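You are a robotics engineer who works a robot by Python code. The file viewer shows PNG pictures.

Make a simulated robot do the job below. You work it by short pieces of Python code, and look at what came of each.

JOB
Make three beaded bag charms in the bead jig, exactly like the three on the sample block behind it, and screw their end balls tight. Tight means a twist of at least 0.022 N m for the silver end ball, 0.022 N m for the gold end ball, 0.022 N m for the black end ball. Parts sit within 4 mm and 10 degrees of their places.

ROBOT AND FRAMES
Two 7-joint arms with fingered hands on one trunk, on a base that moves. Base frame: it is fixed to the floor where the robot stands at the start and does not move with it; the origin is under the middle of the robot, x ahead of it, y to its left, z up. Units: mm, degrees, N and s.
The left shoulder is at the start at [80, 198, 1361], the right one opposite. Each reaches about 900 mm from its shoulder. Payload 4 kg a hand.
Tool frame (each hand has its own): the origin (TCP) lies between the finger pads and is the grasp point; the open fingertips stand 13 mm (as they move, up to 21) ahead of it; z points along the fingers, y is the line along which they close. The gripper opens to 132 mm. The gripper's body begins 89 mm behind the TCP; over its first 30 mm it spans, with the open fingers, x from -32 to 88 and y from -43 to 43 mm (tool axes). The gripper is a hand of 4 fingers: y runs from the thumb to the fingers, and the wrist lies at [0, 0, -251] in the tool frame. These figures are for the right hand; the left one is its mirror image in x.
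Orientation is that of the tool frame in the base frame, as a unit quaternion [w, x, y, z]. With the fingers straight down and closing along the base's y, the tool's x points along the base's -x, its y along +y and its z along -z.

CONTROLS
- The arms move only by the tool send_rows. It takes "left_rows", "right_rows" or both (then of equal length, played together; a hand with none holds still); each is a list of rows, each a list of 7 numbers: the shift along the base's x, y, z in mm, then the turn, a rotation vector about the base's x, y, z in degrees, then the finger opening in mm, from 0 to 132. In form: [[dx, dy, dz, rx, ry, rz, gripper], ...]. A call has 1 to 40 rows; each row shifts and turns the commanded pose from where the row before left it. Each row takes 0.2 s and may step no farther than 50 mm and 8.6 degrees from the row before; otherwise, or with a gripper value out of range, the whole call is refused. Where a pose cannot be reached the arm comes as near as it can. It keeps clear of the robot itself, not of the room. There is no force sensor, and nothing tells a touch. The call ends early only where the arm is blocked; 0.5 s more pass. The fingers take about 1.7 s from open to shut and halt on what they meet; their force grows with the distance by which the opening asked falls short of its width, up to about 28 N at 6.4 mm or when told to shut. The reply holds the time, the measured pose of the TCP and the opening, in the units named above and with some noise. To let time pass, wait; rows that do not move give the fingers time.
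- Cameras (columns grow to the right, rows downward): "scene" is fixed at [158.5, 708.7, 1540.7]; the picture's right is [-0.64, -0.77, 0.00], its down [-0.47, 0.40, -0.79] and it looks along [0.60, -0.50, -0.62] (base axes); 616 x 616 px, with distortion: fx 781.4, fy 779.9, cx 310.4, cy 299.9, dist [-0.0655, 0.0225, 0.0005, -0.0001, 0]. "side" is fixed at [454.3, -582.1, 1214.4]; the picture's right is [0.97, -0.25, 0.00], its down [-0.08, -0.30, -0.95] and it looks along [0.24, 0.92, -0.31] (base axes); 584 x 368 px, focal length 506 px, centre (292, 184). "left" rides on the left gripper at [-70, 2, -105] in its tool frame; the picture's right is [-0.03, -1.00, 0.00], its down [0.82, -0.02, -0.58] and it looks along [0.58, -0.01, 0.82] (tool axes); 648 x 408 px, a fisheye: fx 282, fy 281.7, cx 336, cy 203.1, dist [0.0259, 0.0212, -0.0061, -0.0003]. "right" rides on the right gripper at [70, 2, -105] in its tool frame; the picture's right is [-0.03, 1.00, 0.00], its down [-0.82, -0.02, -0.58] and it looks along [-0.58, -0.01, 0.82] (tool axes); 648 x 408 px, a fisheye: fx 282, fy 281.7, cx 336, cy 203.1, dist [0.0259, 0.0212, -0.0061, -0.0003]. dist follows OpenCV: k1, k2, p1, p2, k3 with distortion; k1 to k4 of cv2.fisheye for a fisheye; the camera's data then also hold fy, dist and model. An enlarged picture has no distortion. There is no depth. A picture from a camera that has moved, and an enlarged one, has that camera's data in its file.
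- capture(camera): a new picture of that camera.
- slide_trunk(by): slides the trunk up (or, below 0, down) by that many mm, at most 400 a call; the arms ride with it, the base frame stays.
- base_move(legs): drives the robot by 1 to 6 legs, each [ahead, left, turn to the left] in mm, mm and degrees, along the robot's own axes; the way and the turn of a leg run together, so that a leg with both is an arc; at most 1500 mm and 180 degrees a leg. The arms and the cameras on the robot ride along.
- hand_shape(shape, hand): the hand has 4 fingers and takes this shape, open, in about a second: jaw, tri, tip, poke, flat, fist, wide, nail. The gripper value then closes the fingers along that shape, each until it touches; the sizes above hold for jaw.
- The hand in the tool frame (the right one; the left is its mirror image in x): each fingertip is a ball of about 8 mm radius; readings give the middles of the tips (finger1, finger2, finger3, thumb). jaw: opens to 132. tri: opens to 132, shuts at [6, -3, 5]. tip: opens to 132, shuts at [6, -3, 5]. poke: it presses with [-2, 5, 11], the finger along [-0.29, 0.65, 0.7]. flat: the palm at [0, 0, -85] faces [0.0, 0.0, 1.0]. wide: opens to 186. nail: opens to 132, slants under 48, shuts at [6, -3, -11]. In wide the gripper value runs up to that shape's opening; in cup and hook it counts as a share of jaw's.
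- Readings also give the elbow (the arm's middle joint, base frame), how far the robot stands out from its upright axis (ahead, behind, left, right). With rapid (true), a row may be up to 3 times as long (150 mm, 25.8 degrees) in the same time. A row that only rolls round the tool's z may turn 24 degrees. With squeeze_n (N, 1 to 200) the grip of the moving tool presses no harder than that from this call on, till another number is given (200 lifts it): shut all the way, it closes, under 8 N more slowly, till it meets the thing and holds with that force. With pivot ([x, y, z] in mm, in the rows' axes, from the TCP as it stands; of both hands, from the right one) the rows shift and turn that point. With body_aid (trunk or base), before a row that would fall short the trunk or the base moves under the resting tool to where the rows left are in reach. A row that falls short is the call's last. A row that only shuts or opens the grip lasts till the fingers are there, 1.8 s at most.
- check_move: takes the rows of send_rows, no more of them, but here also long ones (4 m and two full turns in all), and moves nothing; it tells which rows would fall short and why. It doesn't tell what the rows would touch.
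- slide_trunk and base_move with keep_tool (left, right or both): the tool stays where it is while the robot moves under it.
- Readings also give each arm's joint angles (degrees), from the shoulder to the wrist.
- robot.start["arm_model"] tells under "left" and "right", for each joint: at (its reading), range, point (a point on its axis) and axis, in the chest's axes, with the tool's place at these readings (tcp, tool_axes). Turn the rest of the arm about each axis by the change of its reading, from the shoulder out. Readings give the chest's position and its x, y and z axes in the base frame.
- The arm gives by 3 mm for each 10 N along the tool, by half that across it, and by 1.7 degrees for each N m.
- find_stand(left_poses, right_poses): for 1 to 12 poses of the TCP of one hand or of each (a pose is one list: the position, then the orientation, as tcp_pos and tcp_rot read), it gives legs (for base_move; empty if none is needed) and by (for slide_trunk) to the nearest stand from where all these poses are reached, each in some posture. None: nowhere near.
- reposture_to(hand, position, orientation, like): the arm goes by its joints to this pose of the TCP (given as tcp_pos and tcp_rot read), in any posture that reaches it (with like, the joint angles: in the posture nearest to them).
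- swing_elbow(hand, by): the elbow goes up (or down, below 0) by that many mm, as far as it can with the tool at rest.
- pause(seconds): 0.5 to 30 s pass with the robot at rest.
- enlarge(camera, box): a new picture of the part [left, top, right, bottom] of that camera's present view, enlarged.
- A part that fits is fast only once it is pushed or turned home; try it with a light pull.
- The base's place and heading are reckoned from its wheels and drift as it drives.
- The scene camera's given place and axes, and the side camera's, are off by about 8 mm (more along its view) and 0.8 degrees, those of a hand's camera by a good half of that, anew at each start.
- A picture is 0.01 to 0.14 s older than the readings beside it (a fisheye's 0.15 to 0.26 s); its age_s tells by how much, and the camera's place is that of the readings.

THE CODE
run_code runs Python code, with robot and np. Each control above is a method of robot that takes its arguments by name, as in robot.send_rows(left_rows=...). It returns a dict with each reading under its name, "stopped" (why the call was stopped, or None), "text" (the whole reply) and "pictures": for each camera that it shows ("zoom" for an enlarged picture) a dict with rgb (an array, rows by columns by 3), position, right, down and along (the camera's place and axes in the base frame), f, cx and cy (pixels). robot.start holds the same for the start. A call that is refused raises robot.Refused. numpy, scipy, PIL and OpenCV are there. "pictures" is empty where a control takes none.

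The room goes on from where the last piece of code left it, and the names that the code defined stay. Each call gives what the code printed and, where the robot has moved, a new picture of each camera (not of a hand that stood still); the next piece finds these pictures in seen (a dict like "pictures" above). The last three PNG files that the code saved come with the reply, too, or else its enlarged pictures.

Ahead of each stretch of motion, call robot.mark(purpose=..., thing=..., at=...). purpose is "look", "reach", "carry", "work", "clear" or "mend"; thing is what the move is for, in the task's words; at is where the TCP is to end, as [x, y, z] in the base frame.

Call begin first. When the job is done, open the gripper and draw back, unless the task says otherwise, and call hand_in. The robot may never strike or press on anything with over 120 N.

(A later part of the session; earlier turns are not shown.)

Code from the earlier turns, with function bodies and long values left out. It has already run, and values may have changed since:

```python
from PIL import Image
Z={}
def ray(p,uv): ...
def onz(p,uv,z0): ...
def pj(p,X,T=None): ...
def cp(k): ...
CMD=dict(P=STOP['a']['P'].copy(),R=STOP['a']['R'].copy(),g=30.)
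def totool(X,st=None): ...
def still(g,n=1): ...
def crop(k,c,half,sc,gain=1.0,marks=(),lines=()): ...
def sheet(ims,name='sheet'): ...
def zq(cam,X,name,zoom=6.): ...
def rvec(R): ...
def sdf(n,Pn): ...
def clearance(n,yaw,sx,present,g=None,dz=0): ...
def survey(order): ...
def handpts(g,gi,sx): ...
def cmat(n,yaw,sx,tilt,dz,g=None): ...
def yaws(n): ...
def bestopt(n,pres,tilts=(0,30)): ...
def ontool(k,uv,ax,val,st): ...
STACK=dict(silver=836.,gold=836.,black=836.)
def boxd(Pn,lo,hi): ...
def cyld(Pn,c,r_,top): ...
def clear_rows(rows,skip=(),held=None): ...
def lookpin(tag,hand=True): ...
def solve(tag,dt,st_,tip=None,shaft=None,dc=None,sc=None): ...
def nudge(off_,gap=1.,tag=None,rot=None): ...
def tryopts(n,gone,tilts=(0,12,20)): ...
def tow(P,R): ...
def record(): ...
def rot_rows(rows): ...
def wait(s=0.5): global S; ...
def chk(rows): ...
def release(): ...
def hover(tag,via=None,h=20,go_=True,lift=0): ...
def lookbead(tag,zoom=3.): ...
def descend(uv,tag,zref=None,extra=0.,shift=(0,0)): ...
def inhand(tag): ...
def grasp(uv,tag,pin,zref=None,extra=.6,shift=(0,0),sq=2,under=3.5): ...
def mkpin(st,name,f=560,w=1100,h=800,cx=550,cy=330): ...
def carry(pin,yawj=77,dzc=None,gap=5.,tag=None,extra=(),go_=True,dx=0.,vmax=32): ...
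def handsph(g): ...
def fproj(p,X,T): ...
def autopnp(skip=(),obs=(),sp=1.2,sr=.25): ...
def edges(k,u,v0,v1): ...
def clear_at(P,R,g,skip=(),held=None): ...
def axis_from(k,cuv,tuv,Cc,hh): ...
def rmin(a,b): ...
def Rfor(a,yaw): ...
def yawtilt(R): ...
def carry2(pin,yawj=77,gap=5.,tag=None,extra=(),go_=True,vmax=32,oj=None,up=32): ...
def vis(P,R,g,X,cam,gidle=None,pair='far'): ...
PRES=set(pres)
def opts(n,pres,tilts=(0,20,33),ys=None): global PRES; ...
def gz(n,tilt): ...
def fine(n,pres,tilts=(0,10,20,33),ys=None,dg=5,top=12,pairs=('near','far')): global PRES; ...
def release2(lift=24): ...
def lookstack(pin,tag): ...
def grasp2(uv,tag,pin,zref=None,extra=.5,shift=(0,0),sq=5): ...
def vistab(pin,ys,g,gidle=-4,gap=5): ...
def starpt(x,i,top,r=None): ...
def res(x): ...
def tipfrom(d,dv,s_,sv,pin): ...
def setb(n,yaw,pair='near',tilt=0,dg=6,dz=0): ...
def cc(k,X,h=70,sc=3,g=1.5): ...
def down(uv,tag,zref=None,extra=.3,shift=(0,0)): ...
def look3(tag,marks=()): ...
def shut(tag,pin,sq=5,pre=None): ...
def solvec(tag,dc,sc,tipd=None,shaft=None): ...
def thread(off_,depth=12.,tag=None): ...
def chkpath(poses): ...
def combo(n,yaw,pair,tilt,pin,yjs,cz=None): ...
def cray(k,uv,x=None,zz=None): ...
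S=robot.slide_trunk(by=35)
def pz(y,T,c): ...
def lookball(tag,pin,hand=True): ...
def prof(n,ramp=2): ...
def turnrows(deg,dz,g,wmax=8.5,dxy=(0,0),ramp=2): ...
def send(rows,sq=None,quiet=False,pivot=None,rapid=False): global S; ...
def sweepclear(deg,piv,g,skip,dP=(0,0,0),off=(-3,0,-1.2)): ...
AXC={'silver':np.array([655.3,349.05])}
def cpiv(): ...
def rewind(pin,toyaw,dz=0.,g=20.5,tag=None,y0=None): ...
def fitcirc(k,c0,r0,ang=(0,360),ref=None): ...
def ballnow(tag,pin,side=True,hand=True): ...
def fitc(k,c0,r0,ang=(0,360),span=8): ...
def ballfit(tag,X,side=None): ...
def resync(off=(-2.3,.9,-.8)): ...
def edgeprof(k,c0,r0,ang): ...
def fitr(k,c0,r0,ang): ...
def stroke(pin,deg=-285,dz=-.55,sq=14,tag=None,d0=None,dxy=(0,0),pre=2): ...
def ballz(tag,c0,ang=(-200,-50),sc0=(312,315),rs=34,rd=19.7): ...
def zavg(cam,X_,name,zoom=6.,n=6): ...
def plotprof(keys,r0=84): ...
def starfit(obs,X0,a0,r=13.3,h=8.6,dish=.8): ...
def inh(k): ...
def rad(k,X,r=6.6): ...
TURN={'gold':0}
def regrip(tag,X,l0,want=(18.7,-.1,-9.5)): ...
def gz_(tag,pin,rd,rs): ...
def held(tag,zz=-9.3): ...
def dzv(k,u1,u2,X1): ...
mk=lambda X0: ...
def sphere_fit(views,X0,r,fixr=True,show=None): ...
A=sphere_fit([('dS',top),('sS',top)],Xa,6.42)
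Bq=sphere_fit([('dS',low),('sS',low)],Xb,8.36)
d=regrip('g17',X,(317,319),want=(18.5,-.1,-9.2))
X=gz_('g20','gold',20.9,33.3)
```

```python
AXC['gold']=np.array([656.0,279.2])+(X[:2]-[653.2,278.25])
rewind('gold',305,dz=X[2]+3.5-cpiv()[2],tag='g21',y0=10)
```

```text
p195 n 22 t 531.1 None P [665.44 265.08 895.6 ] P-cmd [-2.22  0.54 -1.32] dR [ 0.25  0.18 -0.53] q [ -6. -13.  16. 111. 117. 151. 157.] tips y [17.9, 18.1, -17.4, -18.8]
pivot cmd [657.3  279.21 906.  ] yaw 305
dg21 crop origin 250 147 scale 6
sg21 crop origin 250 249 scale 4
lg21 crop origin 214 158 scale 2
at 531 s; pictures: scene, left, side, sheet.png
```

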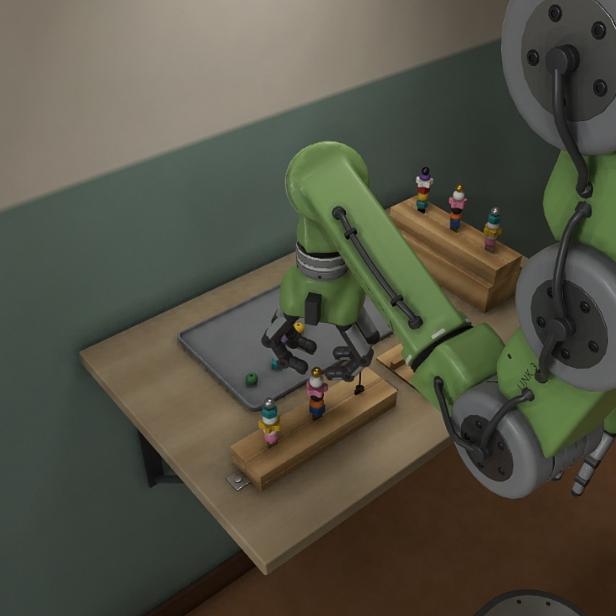

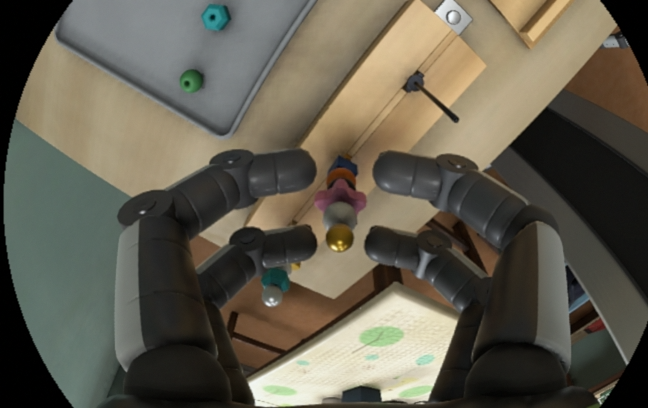

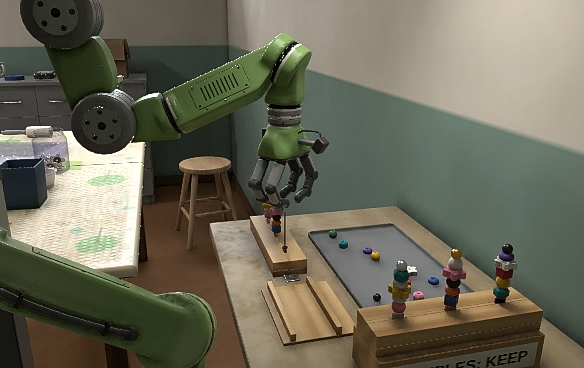

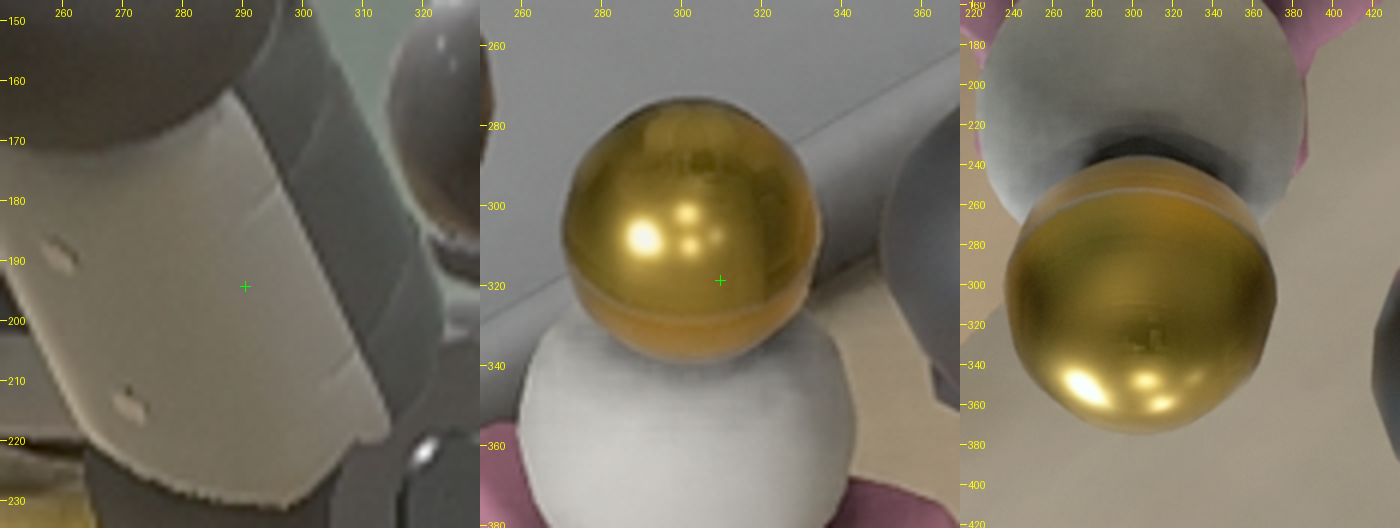

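```python
d=regrip('g21',X,(304,305),want=(18.9,-.1,-9.0));d[2]*=.65
send([[*d,0,0,0,20.5]]+still(0,5),sq=14)
lookball('g22','gold');held('g22')
```

```text
hand [303.83 304.58  68.61] ball in tool [18.63  0.53 -6.74] fixed cams [17.12 -1.51 -6.74] move [ 0.67  0.16 -2.26]
p196 n 6 t 533.4 None P [665.81 264.58 894.75] P-cmd [-2.52 -0.11 -0.69] dR [ 0.21  0.1  -0.63] q [ -6. -13.  16. 111. 117. 150. 158.] tips y [4.2, 9.9, -10.4, -5.8]
dg22 crop origin 250 147 scale 6
sg22 crop origin 250 249 scale 4
lg22 crop origin 214 158 scale 2
held [309.9 320.1  70.1] [18.21 -0.01 -9.3 ]
at 533 s; pictures: scene, left, side, sheet.png
```

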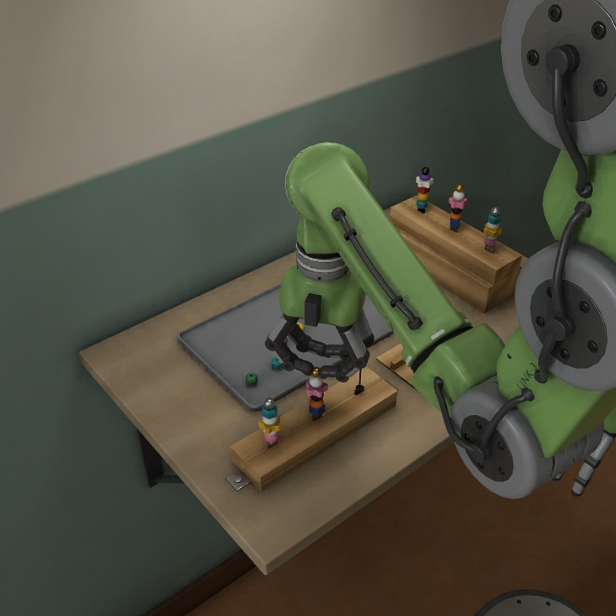

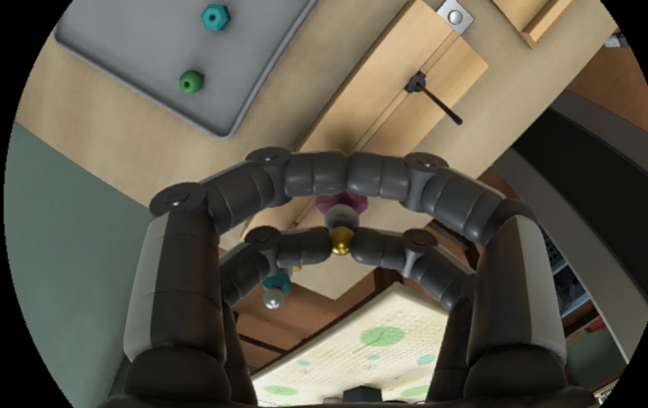

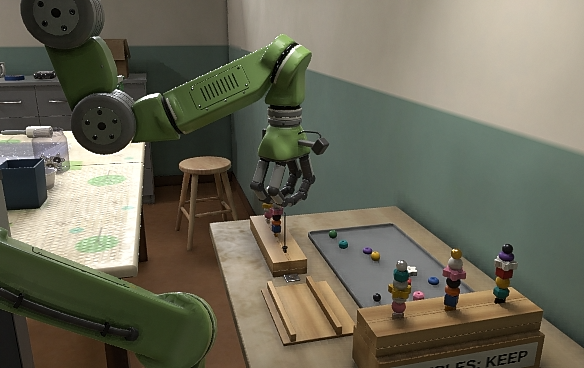

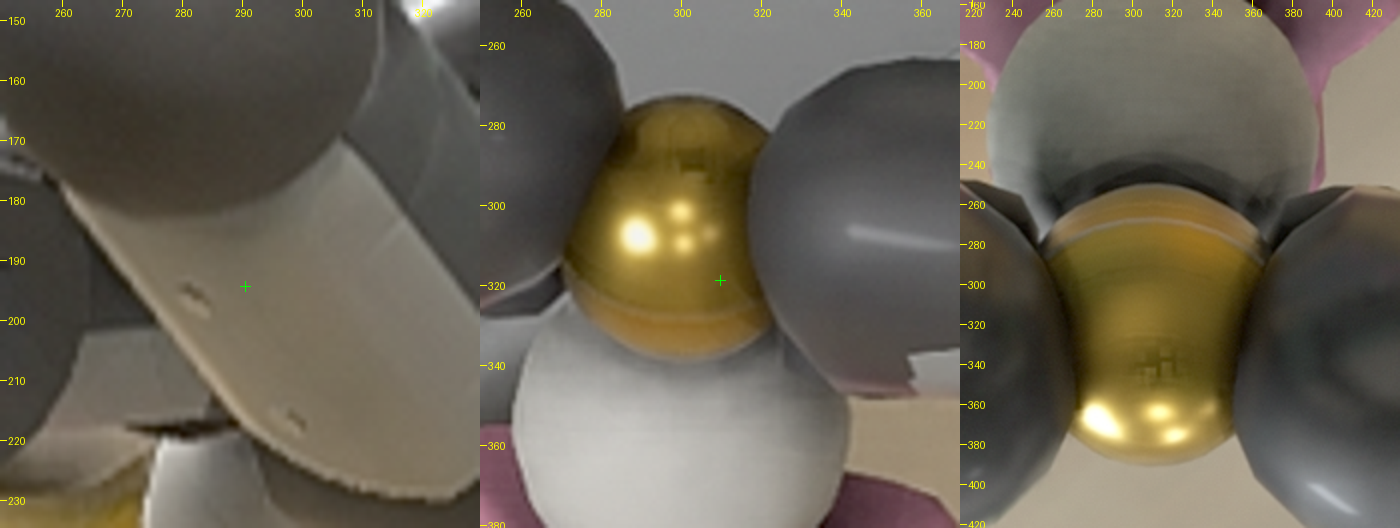

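```python
PIV=np.array([18.4,0,-9.])
r_=stroke('gold',deg=-295,dz=-.6,sq=14,tag='g23',pre=0,dxy=(-2.4,-.2));TURN['gold']+=295
held('g23');PIV=np.array([18.,0,-9.])
```

```text
p197 n 39 t 541.3 None P [670.75 283.32 895.94] P-cmd [-2.66  0.57  1.09] dR [ 0.26  0.26 -0.71] q [  -2.  -37.   62.   77.  133.  129. -126.] tips y [3.9, 6.0, -4.5, -6.0]
pivot cmd [655.35 279.5  903.94] [[-18.3, 3.9, -11.2], [18.3, 6.0, -14.0], [17.7, -4.5, -13.2], [-17.3, -6.0, -11.2]] [291.4, 89.6, 1388.3]
dg23 crop origin 250 147 scale 6
sg23 crop origin 250 249 scale 4
lg23 crop origin 214 158 scale 2
held [339.8 332.6  69.6] [19.71 -2.85 -9.3 ]
at 541 s; pictures: scene, left, side, sheet.png, held.png
```

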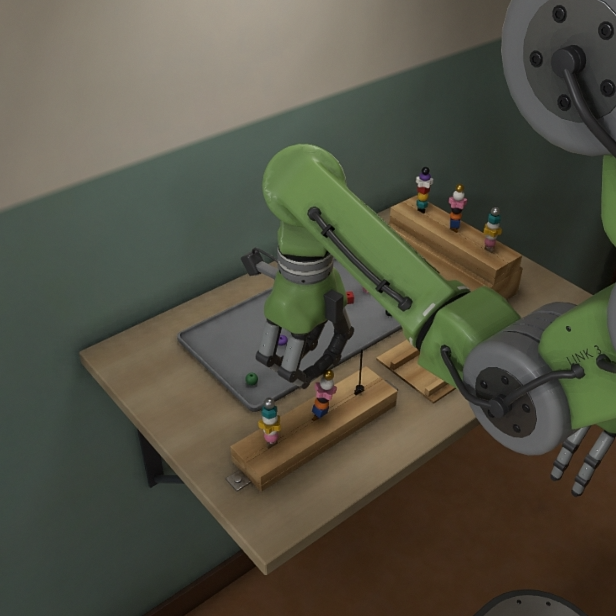

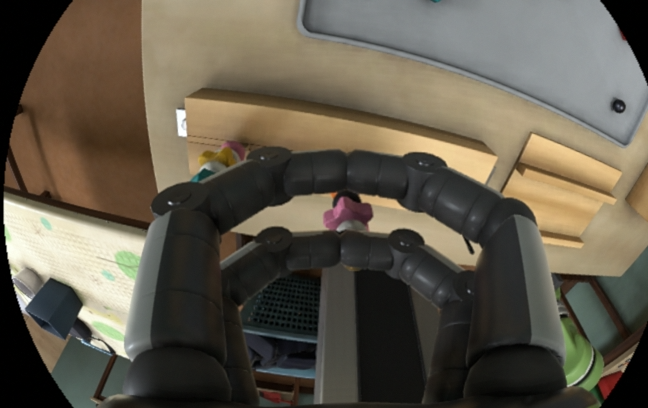

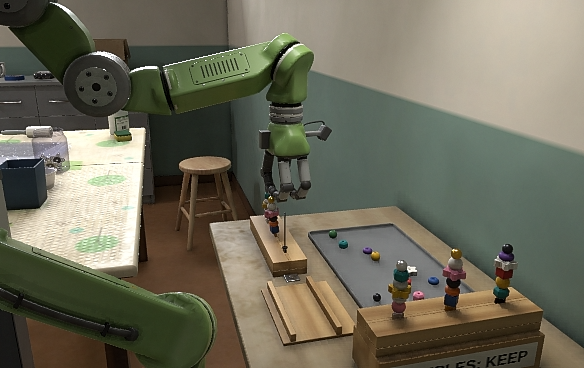

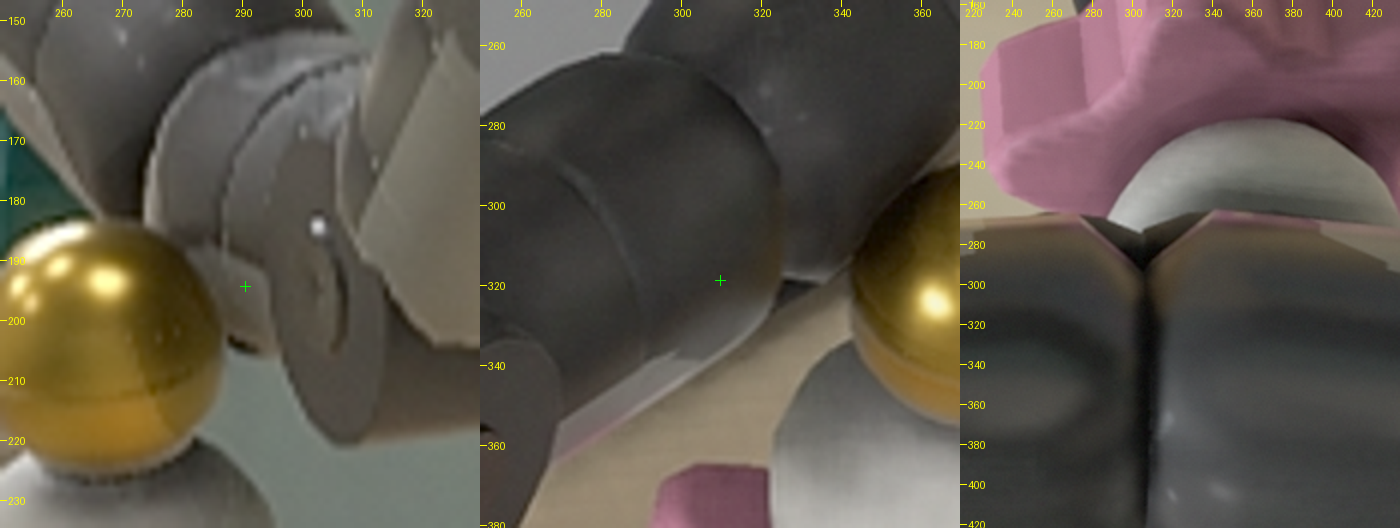

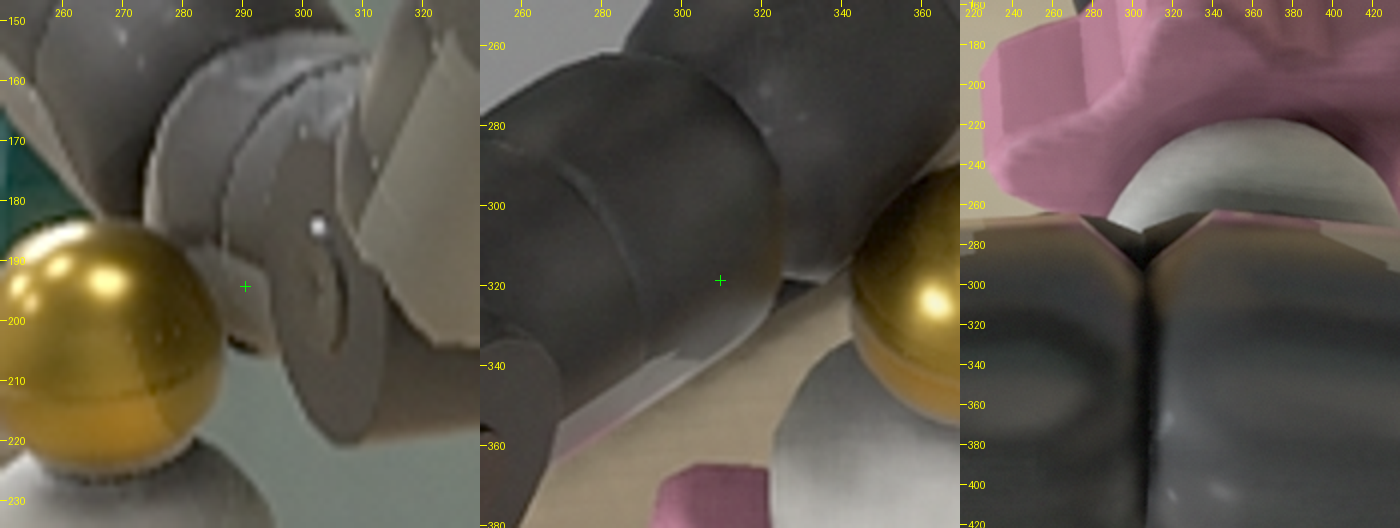

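```python
robot.mark(purpose='mend',thing='gold end ball',at=list(CMD['P']))
send(still(26,2),sq=200);lookball('g24','gold');Image.open('sheet.png').copy().save('held.png');sheet(lookstack('gold','g24'))
```

```text
p198 n 2 t 542.7 None P [669.4  283.65 894.31] P-cmd [-4.01  0.91 -0.54] dR [ 0.36  0.23 -0.53] q [  -2.  -37.   62.   78.  133.  129. -125.] tips y [20.3, 21.3, -21.4, -20.6]
dg24 crop origin 250 147 scale 6
sg24 crop origin 250 249 scale 4
lg24 crop origin 214 158 scale 2
dsg24 crop origin 232 60 scale 2
ssg24 crop origin 239 183 scale 2
at 543 s; pictures: scene, left, side, held.png, sheet.png
```

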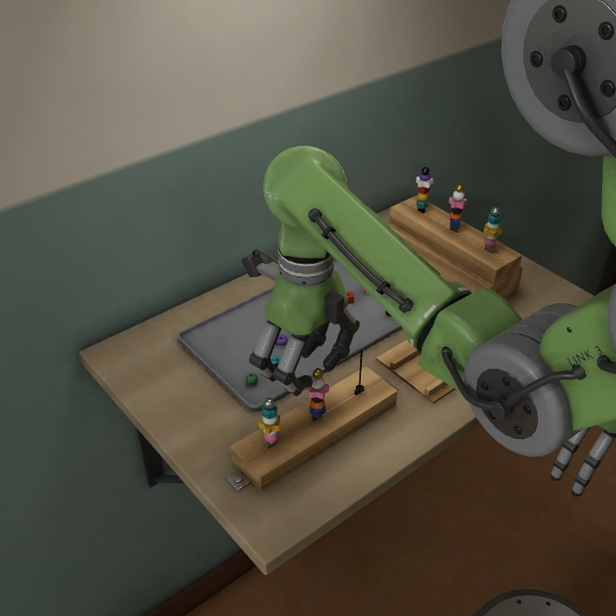

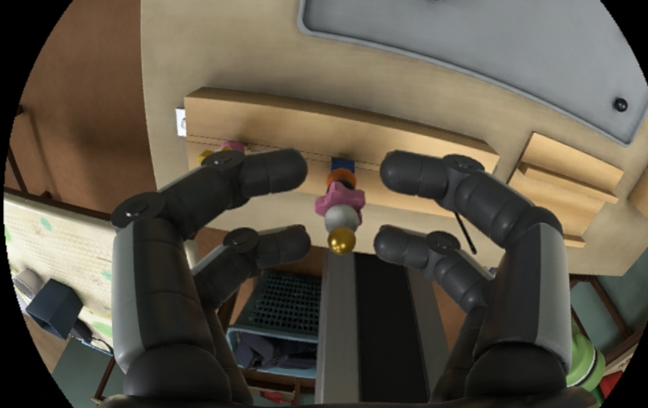

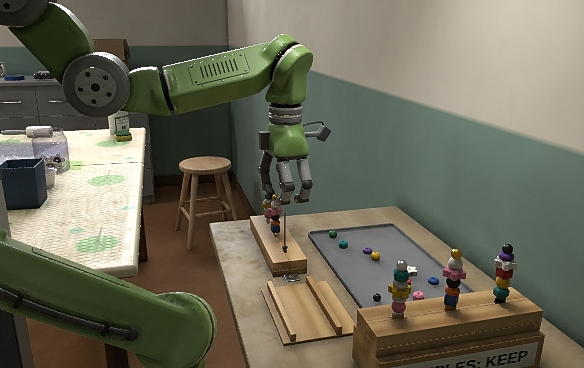

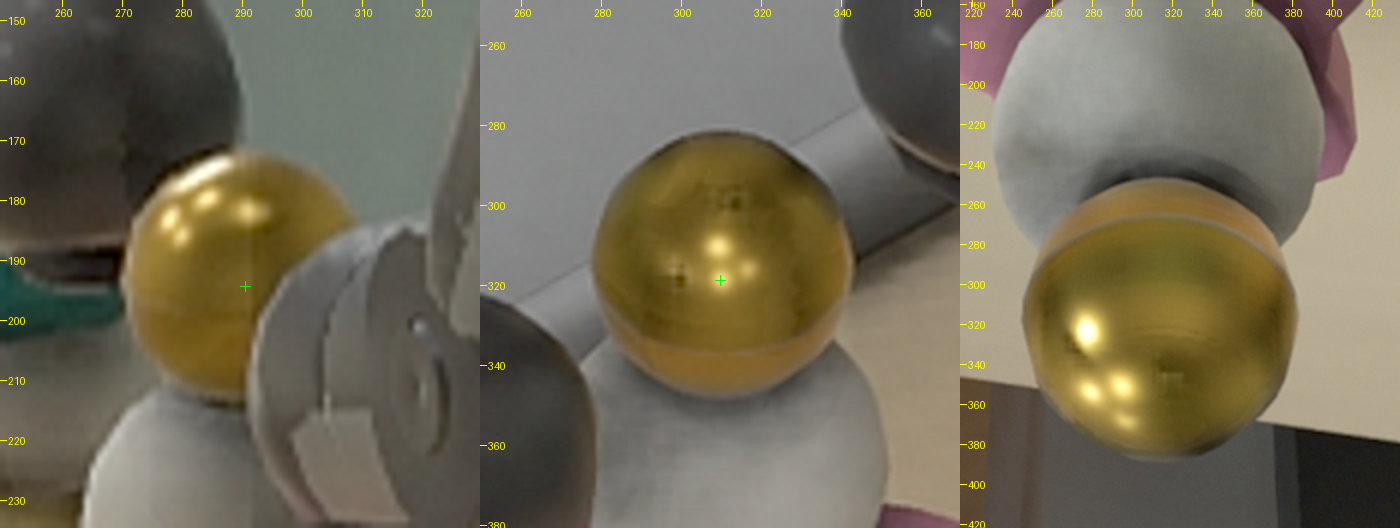

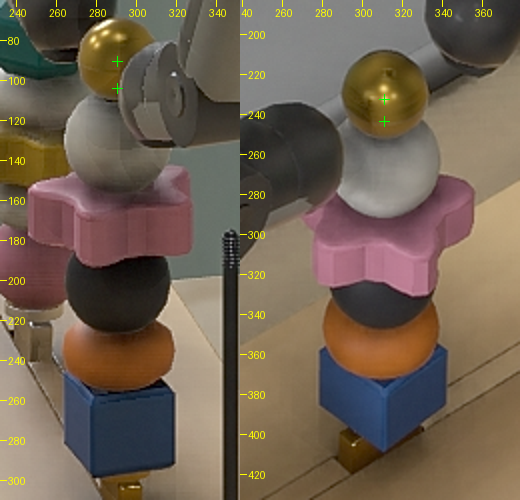

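```python
X=gz_('g24','gold',20.9,33.3)
for tag,Xq in(('g12',[652.35,278.13,903.25]),('g16',[653.2,278.25,903.08]),('g20',[654.5,278.26,902.5]),('g24',X)):
    A2=sphere_fit([('d'+tag,[(-200,-60)]),('s'+tag,[(-120,-20),(130,200)] if tag=='g16' else [(-215,35)])],Xq,6.42);print(tag,A2)
B2=sphere_fit([('dsg24',[(135,215),(20,45)]),('ssg24',[(-30,120)])],np.array([651.4,278.6,888.9]),8.36);print(B2)
```

```text
ball [290.62 193.4 ] [310.08 314.61  32.82] [651.71 278.57 902.5 ] [0.2, 0.2]
z-tip 0.550995055137264 tool [18.35 -1.99 -8.08]
g12 (array([652.51, 278.08, 903.39]), 6.42, 0.08913118160235056)
g16 (array([653.3 , 278.37, 903.04]), 6.42, 0.09735027148081166)
g20 (array([654.7 , 278.19, 902.58]), 6.42, 0.1000821789711619)
g24 (array([651.89, 278.56, 902.68]), 6.42, 0.09000478709033288)
(array([651.59, 278.79, 889.28]), 8.36, 0.07446073102740591)
at 543 s; pictures: none, as the robot has not moved
```

```python
Ks=np.array([783.8,-104.6,916.2]);zq('side',Ks,'dK');zq('scene',Ks,'sK')
sd=[(0,50),(130,180)]
K1=sphere_fit([('dK',sd),('sK',[(5,50),(135,175)])],Ks,8.36);print('sample kball',K1,A[0]-K1[0],Bq[0]-K1[0])
Km=np.array([651.7,279,865.4]);zq('side',Km,'dK2');zq('scene',Km,'sK2')
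K2=sphere_fit([('dK2',[(-20,140),(140,200)]),('sK2',[(25,160)])],Km,8.36);print('my kball',K2,A2[0]-K2[0])
K1=sphere_fit([('dK',[(-10,190)]),('sK',[(5,175)])],Ks,8.36);print('sample kball',K1,A[0]-K1[0],Bq[0]-K1[0])
def circ(k,X0,r): 
    c=cp(k);o_,d0=ray(c,pj(Z[k],X0));e1=np.cross(d0,[0,0,1.]);e1/=np.linalg.norm(e1);e2=np.cross(d0,e1);return [X0+r*(e1*np.cos(t)+e2*np.sin(t)) for t in np.radians(np.arange(0,360,30))]
sheet([crop('dK',pj(Z['dK'],Ks),(60,80),3,1.8,marks=circ('dK',K1[0],8.36)),crop('sK',pj(Z['sK'],Ks),(60,80),3,1.8,marks=circ('sK',K1[0],8.36)),crop('dK2',pj(Z['dK2'],Km),(45,60),4,1.8,marks=circ('dK2',K2[0],8.36)),crop('sK2',pj(Z['sK2'],Km),(60,80),3,1.8,marks=circ('sK2',K2[0],8.36))])
```

```text
sample kball (array([ 783.76, -104.69,  916.11]), 8.36, 0.05225722068312777) [ 0.01  0.15 36.23] [ 0.08  0.12 23.82]
my kball (array([651.36, 278.88, 865.62]), 8.36, 0.11806575345047854) [ 0.53 -0.32 37.06]
sample kball (array([ 783.77, -104.64,  916.17]), 8.36, 0.0724891466220452) [ 0.    0.1  36.18] [ 0.07  0.07 23.76]
dK crop origin 231 103 scale 3
sK crop origin 248 231 scale 3
dK2 crop origin 246 125 scale 4
sK2 crop origin 247 228 scale 3
at 543 s; pictures: sheet.png
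```

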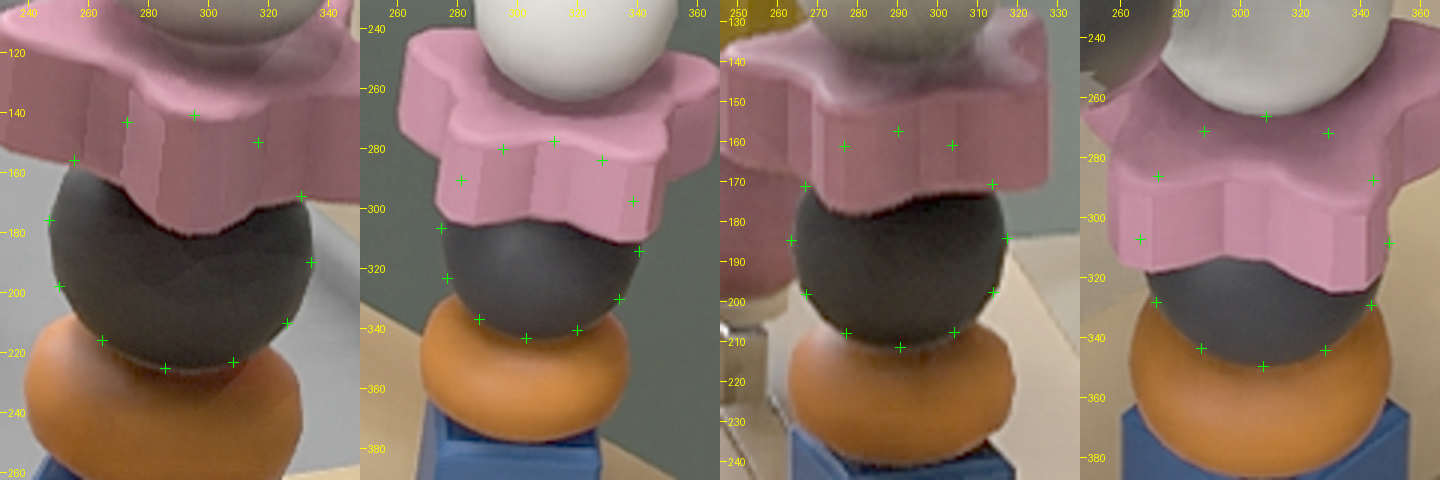

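```python
robot.mark(purpose='work',thing='gold end ball',at=list(CMD['P']))
d=regrip('g24',X,(313.5,317),want=(19.2,-.1,-8.6));print(d)
rows=[[d[0]*f,d[1]*f,d[2]*f*.7,0,0,12*f,g_] for f,g_ in((.5,23),(.5,20))]+still(20,1)
send(rows,pivot=CMD['R']@PIV,sq=22);lookball('g25','gold');held('g25',totool(X)[2]);print(totool(X))
```

```text
hand [313.78 315.39  68.61] ball in tool [18.74 -0.4  -8.08] fixed cams [18.35 -1.99 -8.08] move [ 0.49 -0.21 -0.53]
[ 0.49 -0.21 -0.53]
p199 n 3 t 543.8 None P [669.19 287.28 894.52] P-cmd [-3.67  1.14  0.05] dR [ 0.15  0.26 -0.52] q [  -2.  -37.   60.   79.  133.  130. -114.] tips y [17.3, 17.1, -16.5, -18.0]
dg25 crop origin 250 147 scale 6
sg25 crop origin 250 249 scale 4
lg25 crop origin 214 158 scale 2
held [312.6 321.3  69.6] [19.72 -0.32 -7.84]
[19.52 -1.62 -7.84]
at 544 s; pictures: scene, left, side, sheet.png
```

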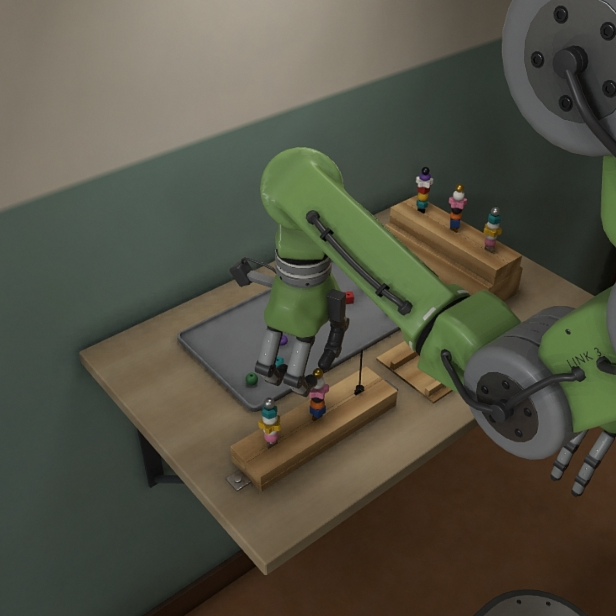

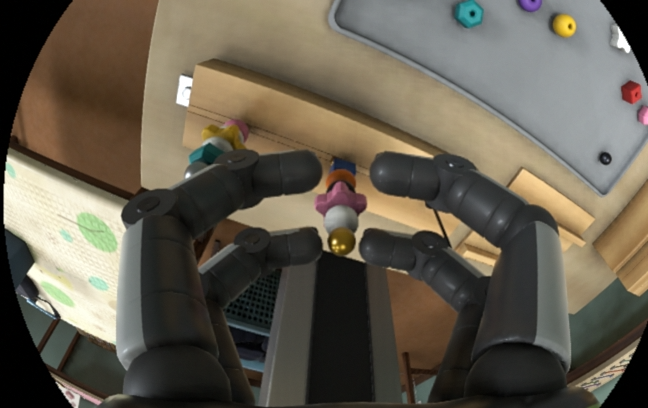

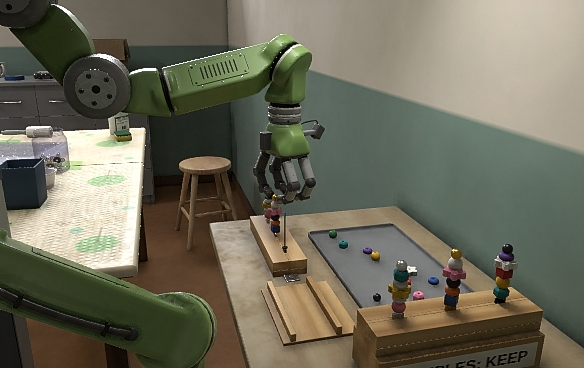

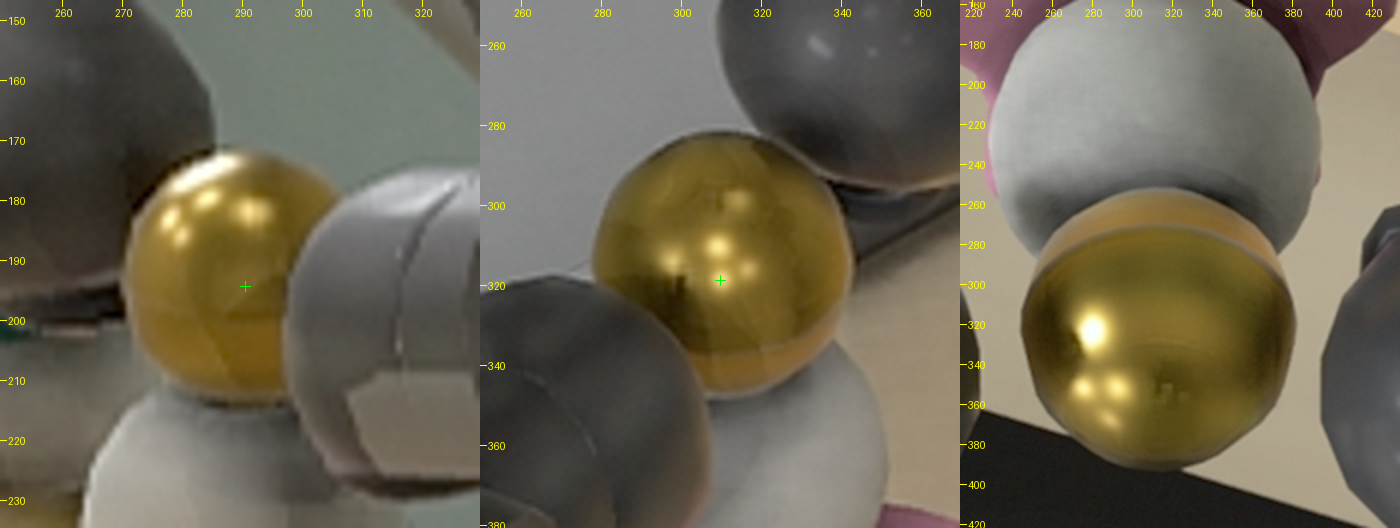

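```python
send([[-.2,-.1,-.5,0,0,0,20]]+still(0,5),sq=22)
lookball('g26','gold');held('g26')
```

```text
p200 n 6 t 545.9 None P [669.23 287.24 894.37] P-cmd [-3.43  1.2   0.39] dR [ 0.17  0.25 -0.59] q [  -2.  -37.   60.   79.  133.  130. -115.] tips y [3.0, 11.1, -11.6, -6.1]
dg26 crop origin 250 147 scale 6
sg26 crop origin 250 249 scale 4
lg26 crop origin 214 158 scale 2
held [305.9 325.8  68.9] [18.93  0.35 -9.3 ]
at 546 s; pictures: scene, left, side, sheet.png
```

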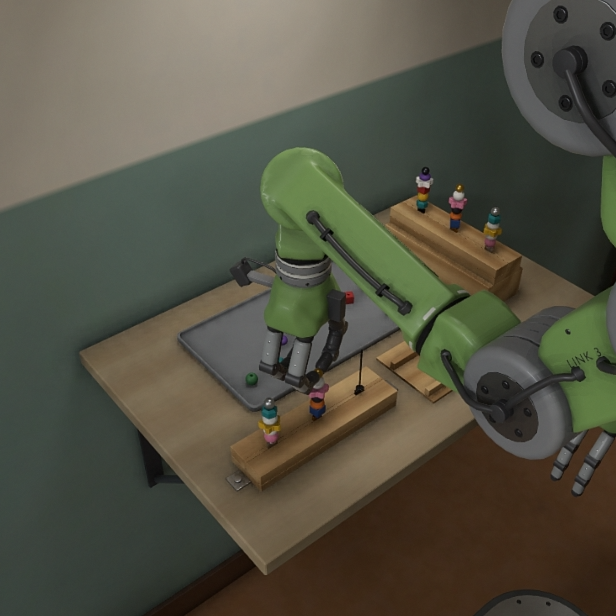

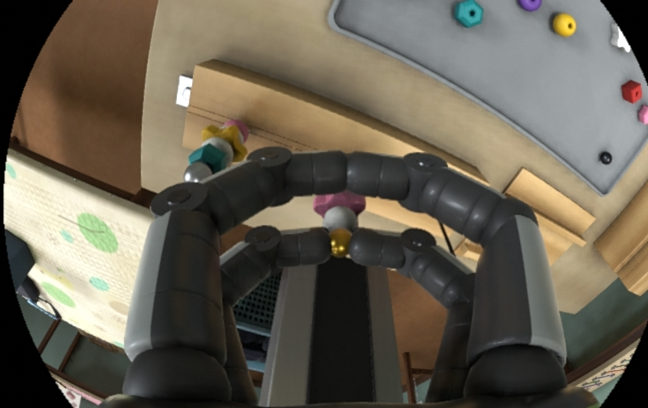

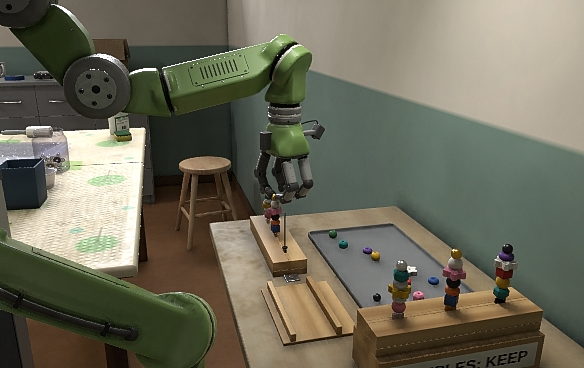

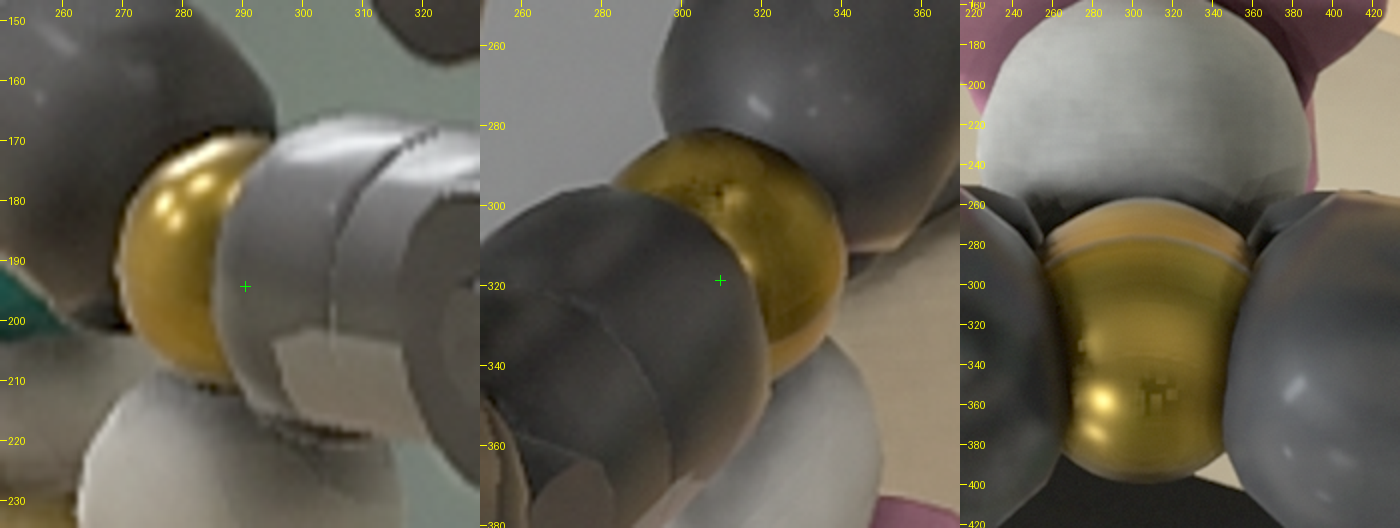

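```python
PIV=np.array([19.3,0,-9.])
def twist(deg,tag,pin):
    send(turnrows(deg,0,0,wmax=6,ramp=1)+still(0,1),pivot=CMD['R']@PIV);lookball(tag,pin);print(S['left_fingertips'])
twist(-16,'g27','gold');held('g27')
```

```text
p201 n 5 t 547.1 None P [671.13 282.07 894.55] P-cmd [-2.84  1.23  0.58] dR [ 0.37  0.27 -0.19] q [  -3.  -37.   62.   77.  133.  129. -128.] tips y [3.0, 11.1, -11.6, -6.1]
dg27 crop origin 250 147 scale 6
sg27 crop origin 250 249 scale 4
lg27 crop origin 214 158 scale 2
[[-18.1, 3.0, -12.1], [17.9, 11.1, -12.1], [18.0, -11.6, -11.5], [-17.4, -6.1, -12.4]]
held [306.2 328.8  68.6] [19.32  0.31 -9.3 ]
at 547 s; pictures: scene, left, side, sheet.png
```

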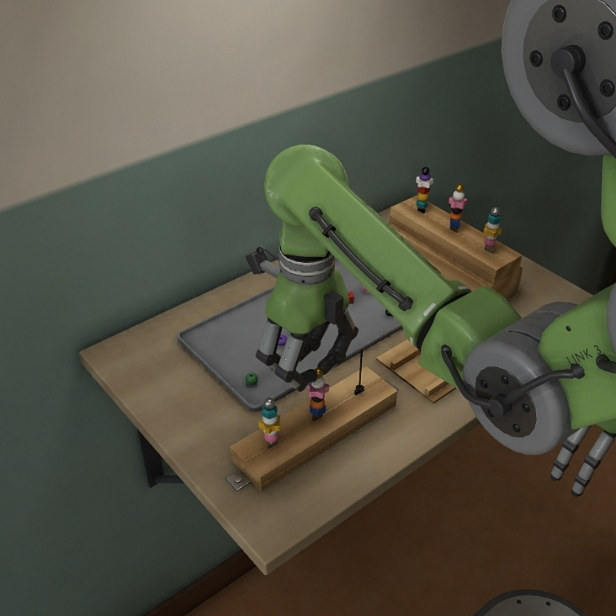

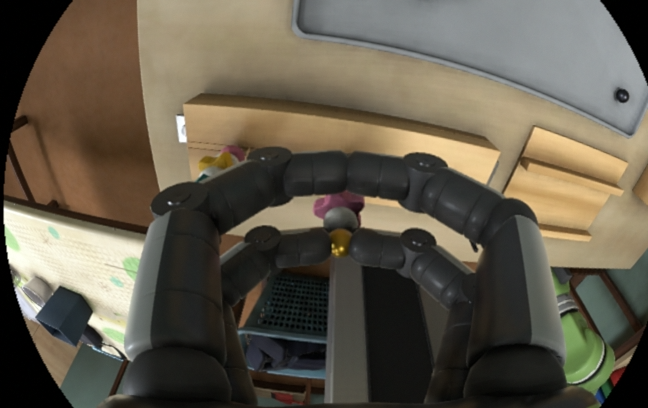

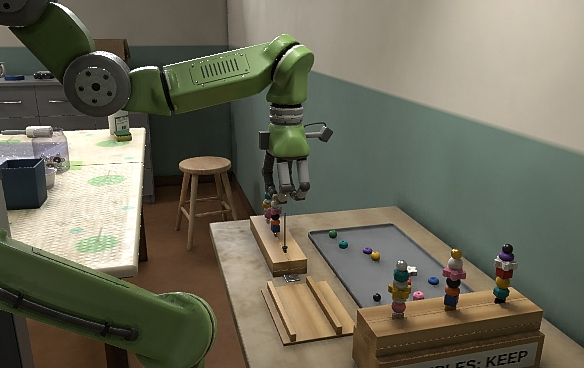

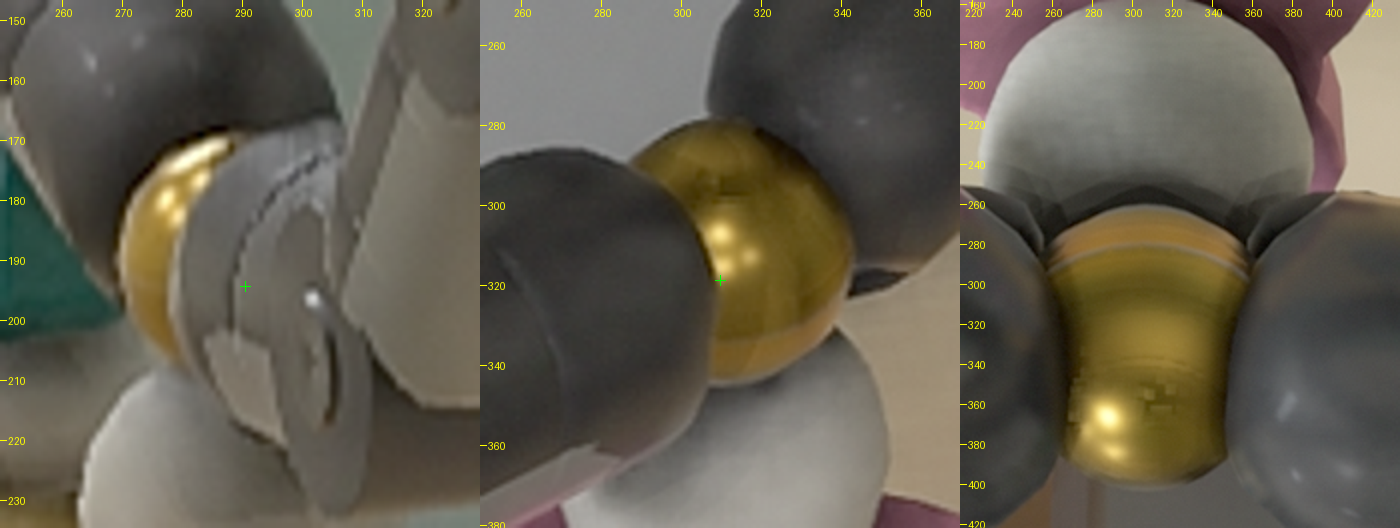

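```python
twist(-14,'g28','gold');held('g28')
```

```text
p202 n 5 t 548.3 None P [671.4  276.86 893.85] P-cmd [-2.51  0.71 -0.13] dR [ 0.18  0.03 -0.15] q [  -4.  -38.   64.   76.  134.  127. -140.] tips y [3.0, 11.1, -11.6, -6.1]
dg28 crop origin 250 147 scale 6
sg28 crop origin 250 249 scale 4
lg28 crop origin 214 158 scale 2
[[-18.1, 3.0, -12.1], [17.9, 11.1, -12.1], [18.0, -11.6, -11.5], [-17.4, -6.1, -12.4]]
held [305.3 335.   69.8] [20.11  0.37 -9.3 ]
at 548 s; pictures: scene, left, side, sheet.png
```

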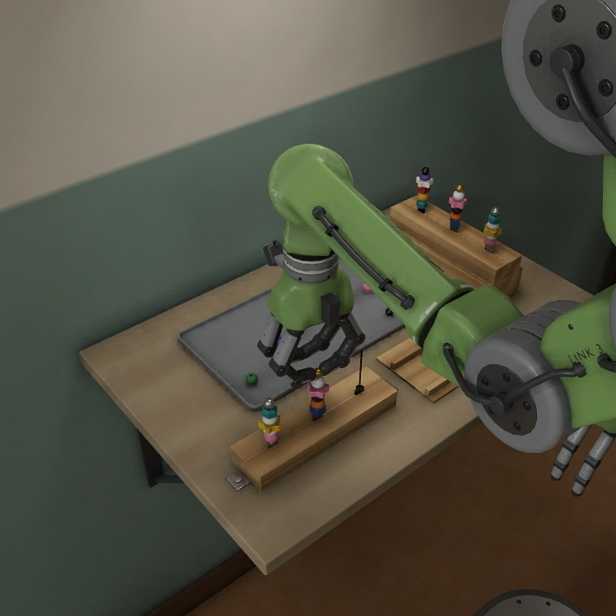

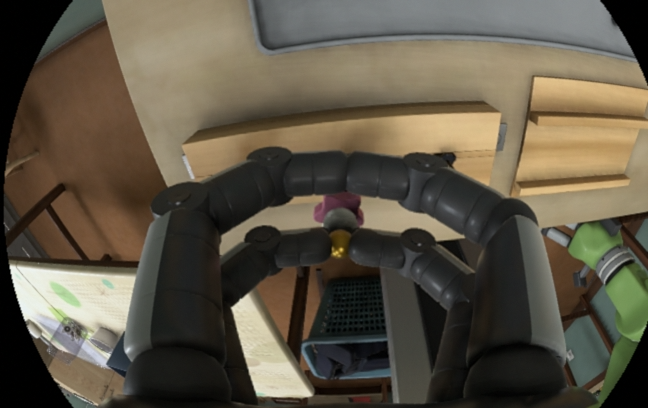

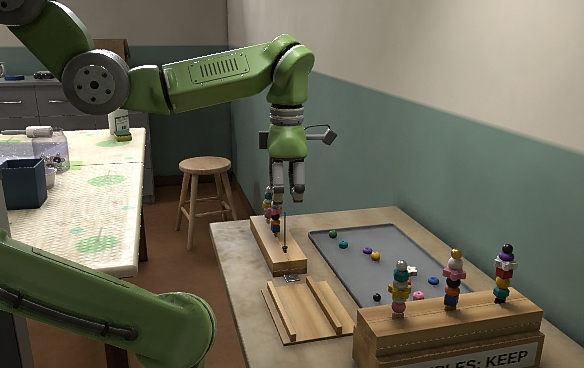

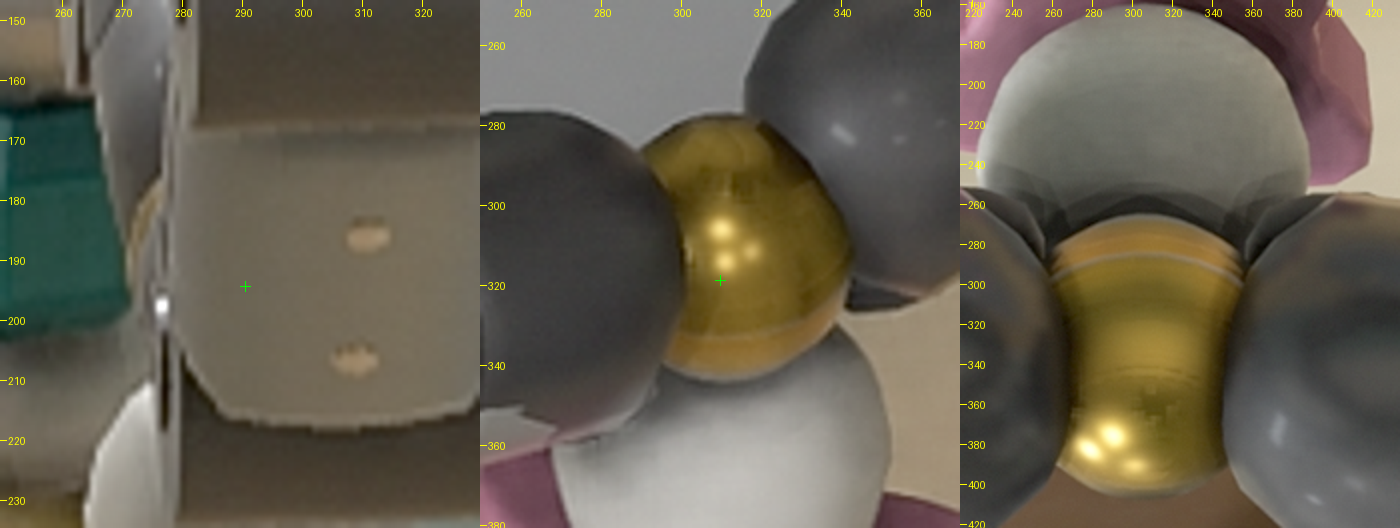

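```python
robot.mark(purpose='clear',thing='gold end ball',at=list(CMD['P']+[0,0,30]))
send(still(23,2),sq=200);lookball('g29','gold');STACK['gold']=909.2;PIV=np.array([18.,0,-9.])
s_=fitc('sg29',(310,314),33.3,span=14);print(s_,onz(cp('sg29'),s_[:2],902.5))
print(opts('teal2',PRES))
print(opts('yball',PRES-{'teal2'},tilts=(33,)))
print(opts('red',PRES-{'teal2','yball'}))
print(CMD['P'],S['chest position'])
```

```text
p203 n 2 t 549.7 None P [671.6  277.07 893.57] P-cmd [-2.31  0.92 -0.41] dR [ 0.21 -0.02 -0.21] q [  -4.  -38.   64.   76.  134.  127. -140.] tips y [18.7, 19.9, -18.5, -19.9]
dg29 crop origin 250 147 scale 6
sg29 crop origin 250 249 scale 4
lg29 crop origin 214 158 scale 2
[309.74 313.83  32.72] [652.2 278.4 902.5]
['24/20f:3green(m24)', '24/33f:5green(m29)', '84/20f:4green(m42)', '84/33f:3rim(m53)', '144/20f:4green(m41)', '144/33f:11green(m31)', '264/20f:5rim(m5)', '-36/20f:9purple(m0)']
['30/33f:2purple(m37)', '45/33f:6purple(m44)', '60/33f:11purple(m46)', '75/33f:13purple(m44)', '90/33f:13purple(m35)', '105/33f:13purple(m29)', '120/33f:13purple(m11)', '225/33f:5purple(m1)']
['58/20f:8wstar(m35)', '58/33f:13phex(m34)', '148/0f:2wstar(m20)', '-32/0n:2wstar(m20)', '-32/20f:2wstar(m5)']
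[673.91 276.15 893.98] [291.2, 89.6, 1388.3]
at 550 s; pictures: scene, left, side, sheet.png
```

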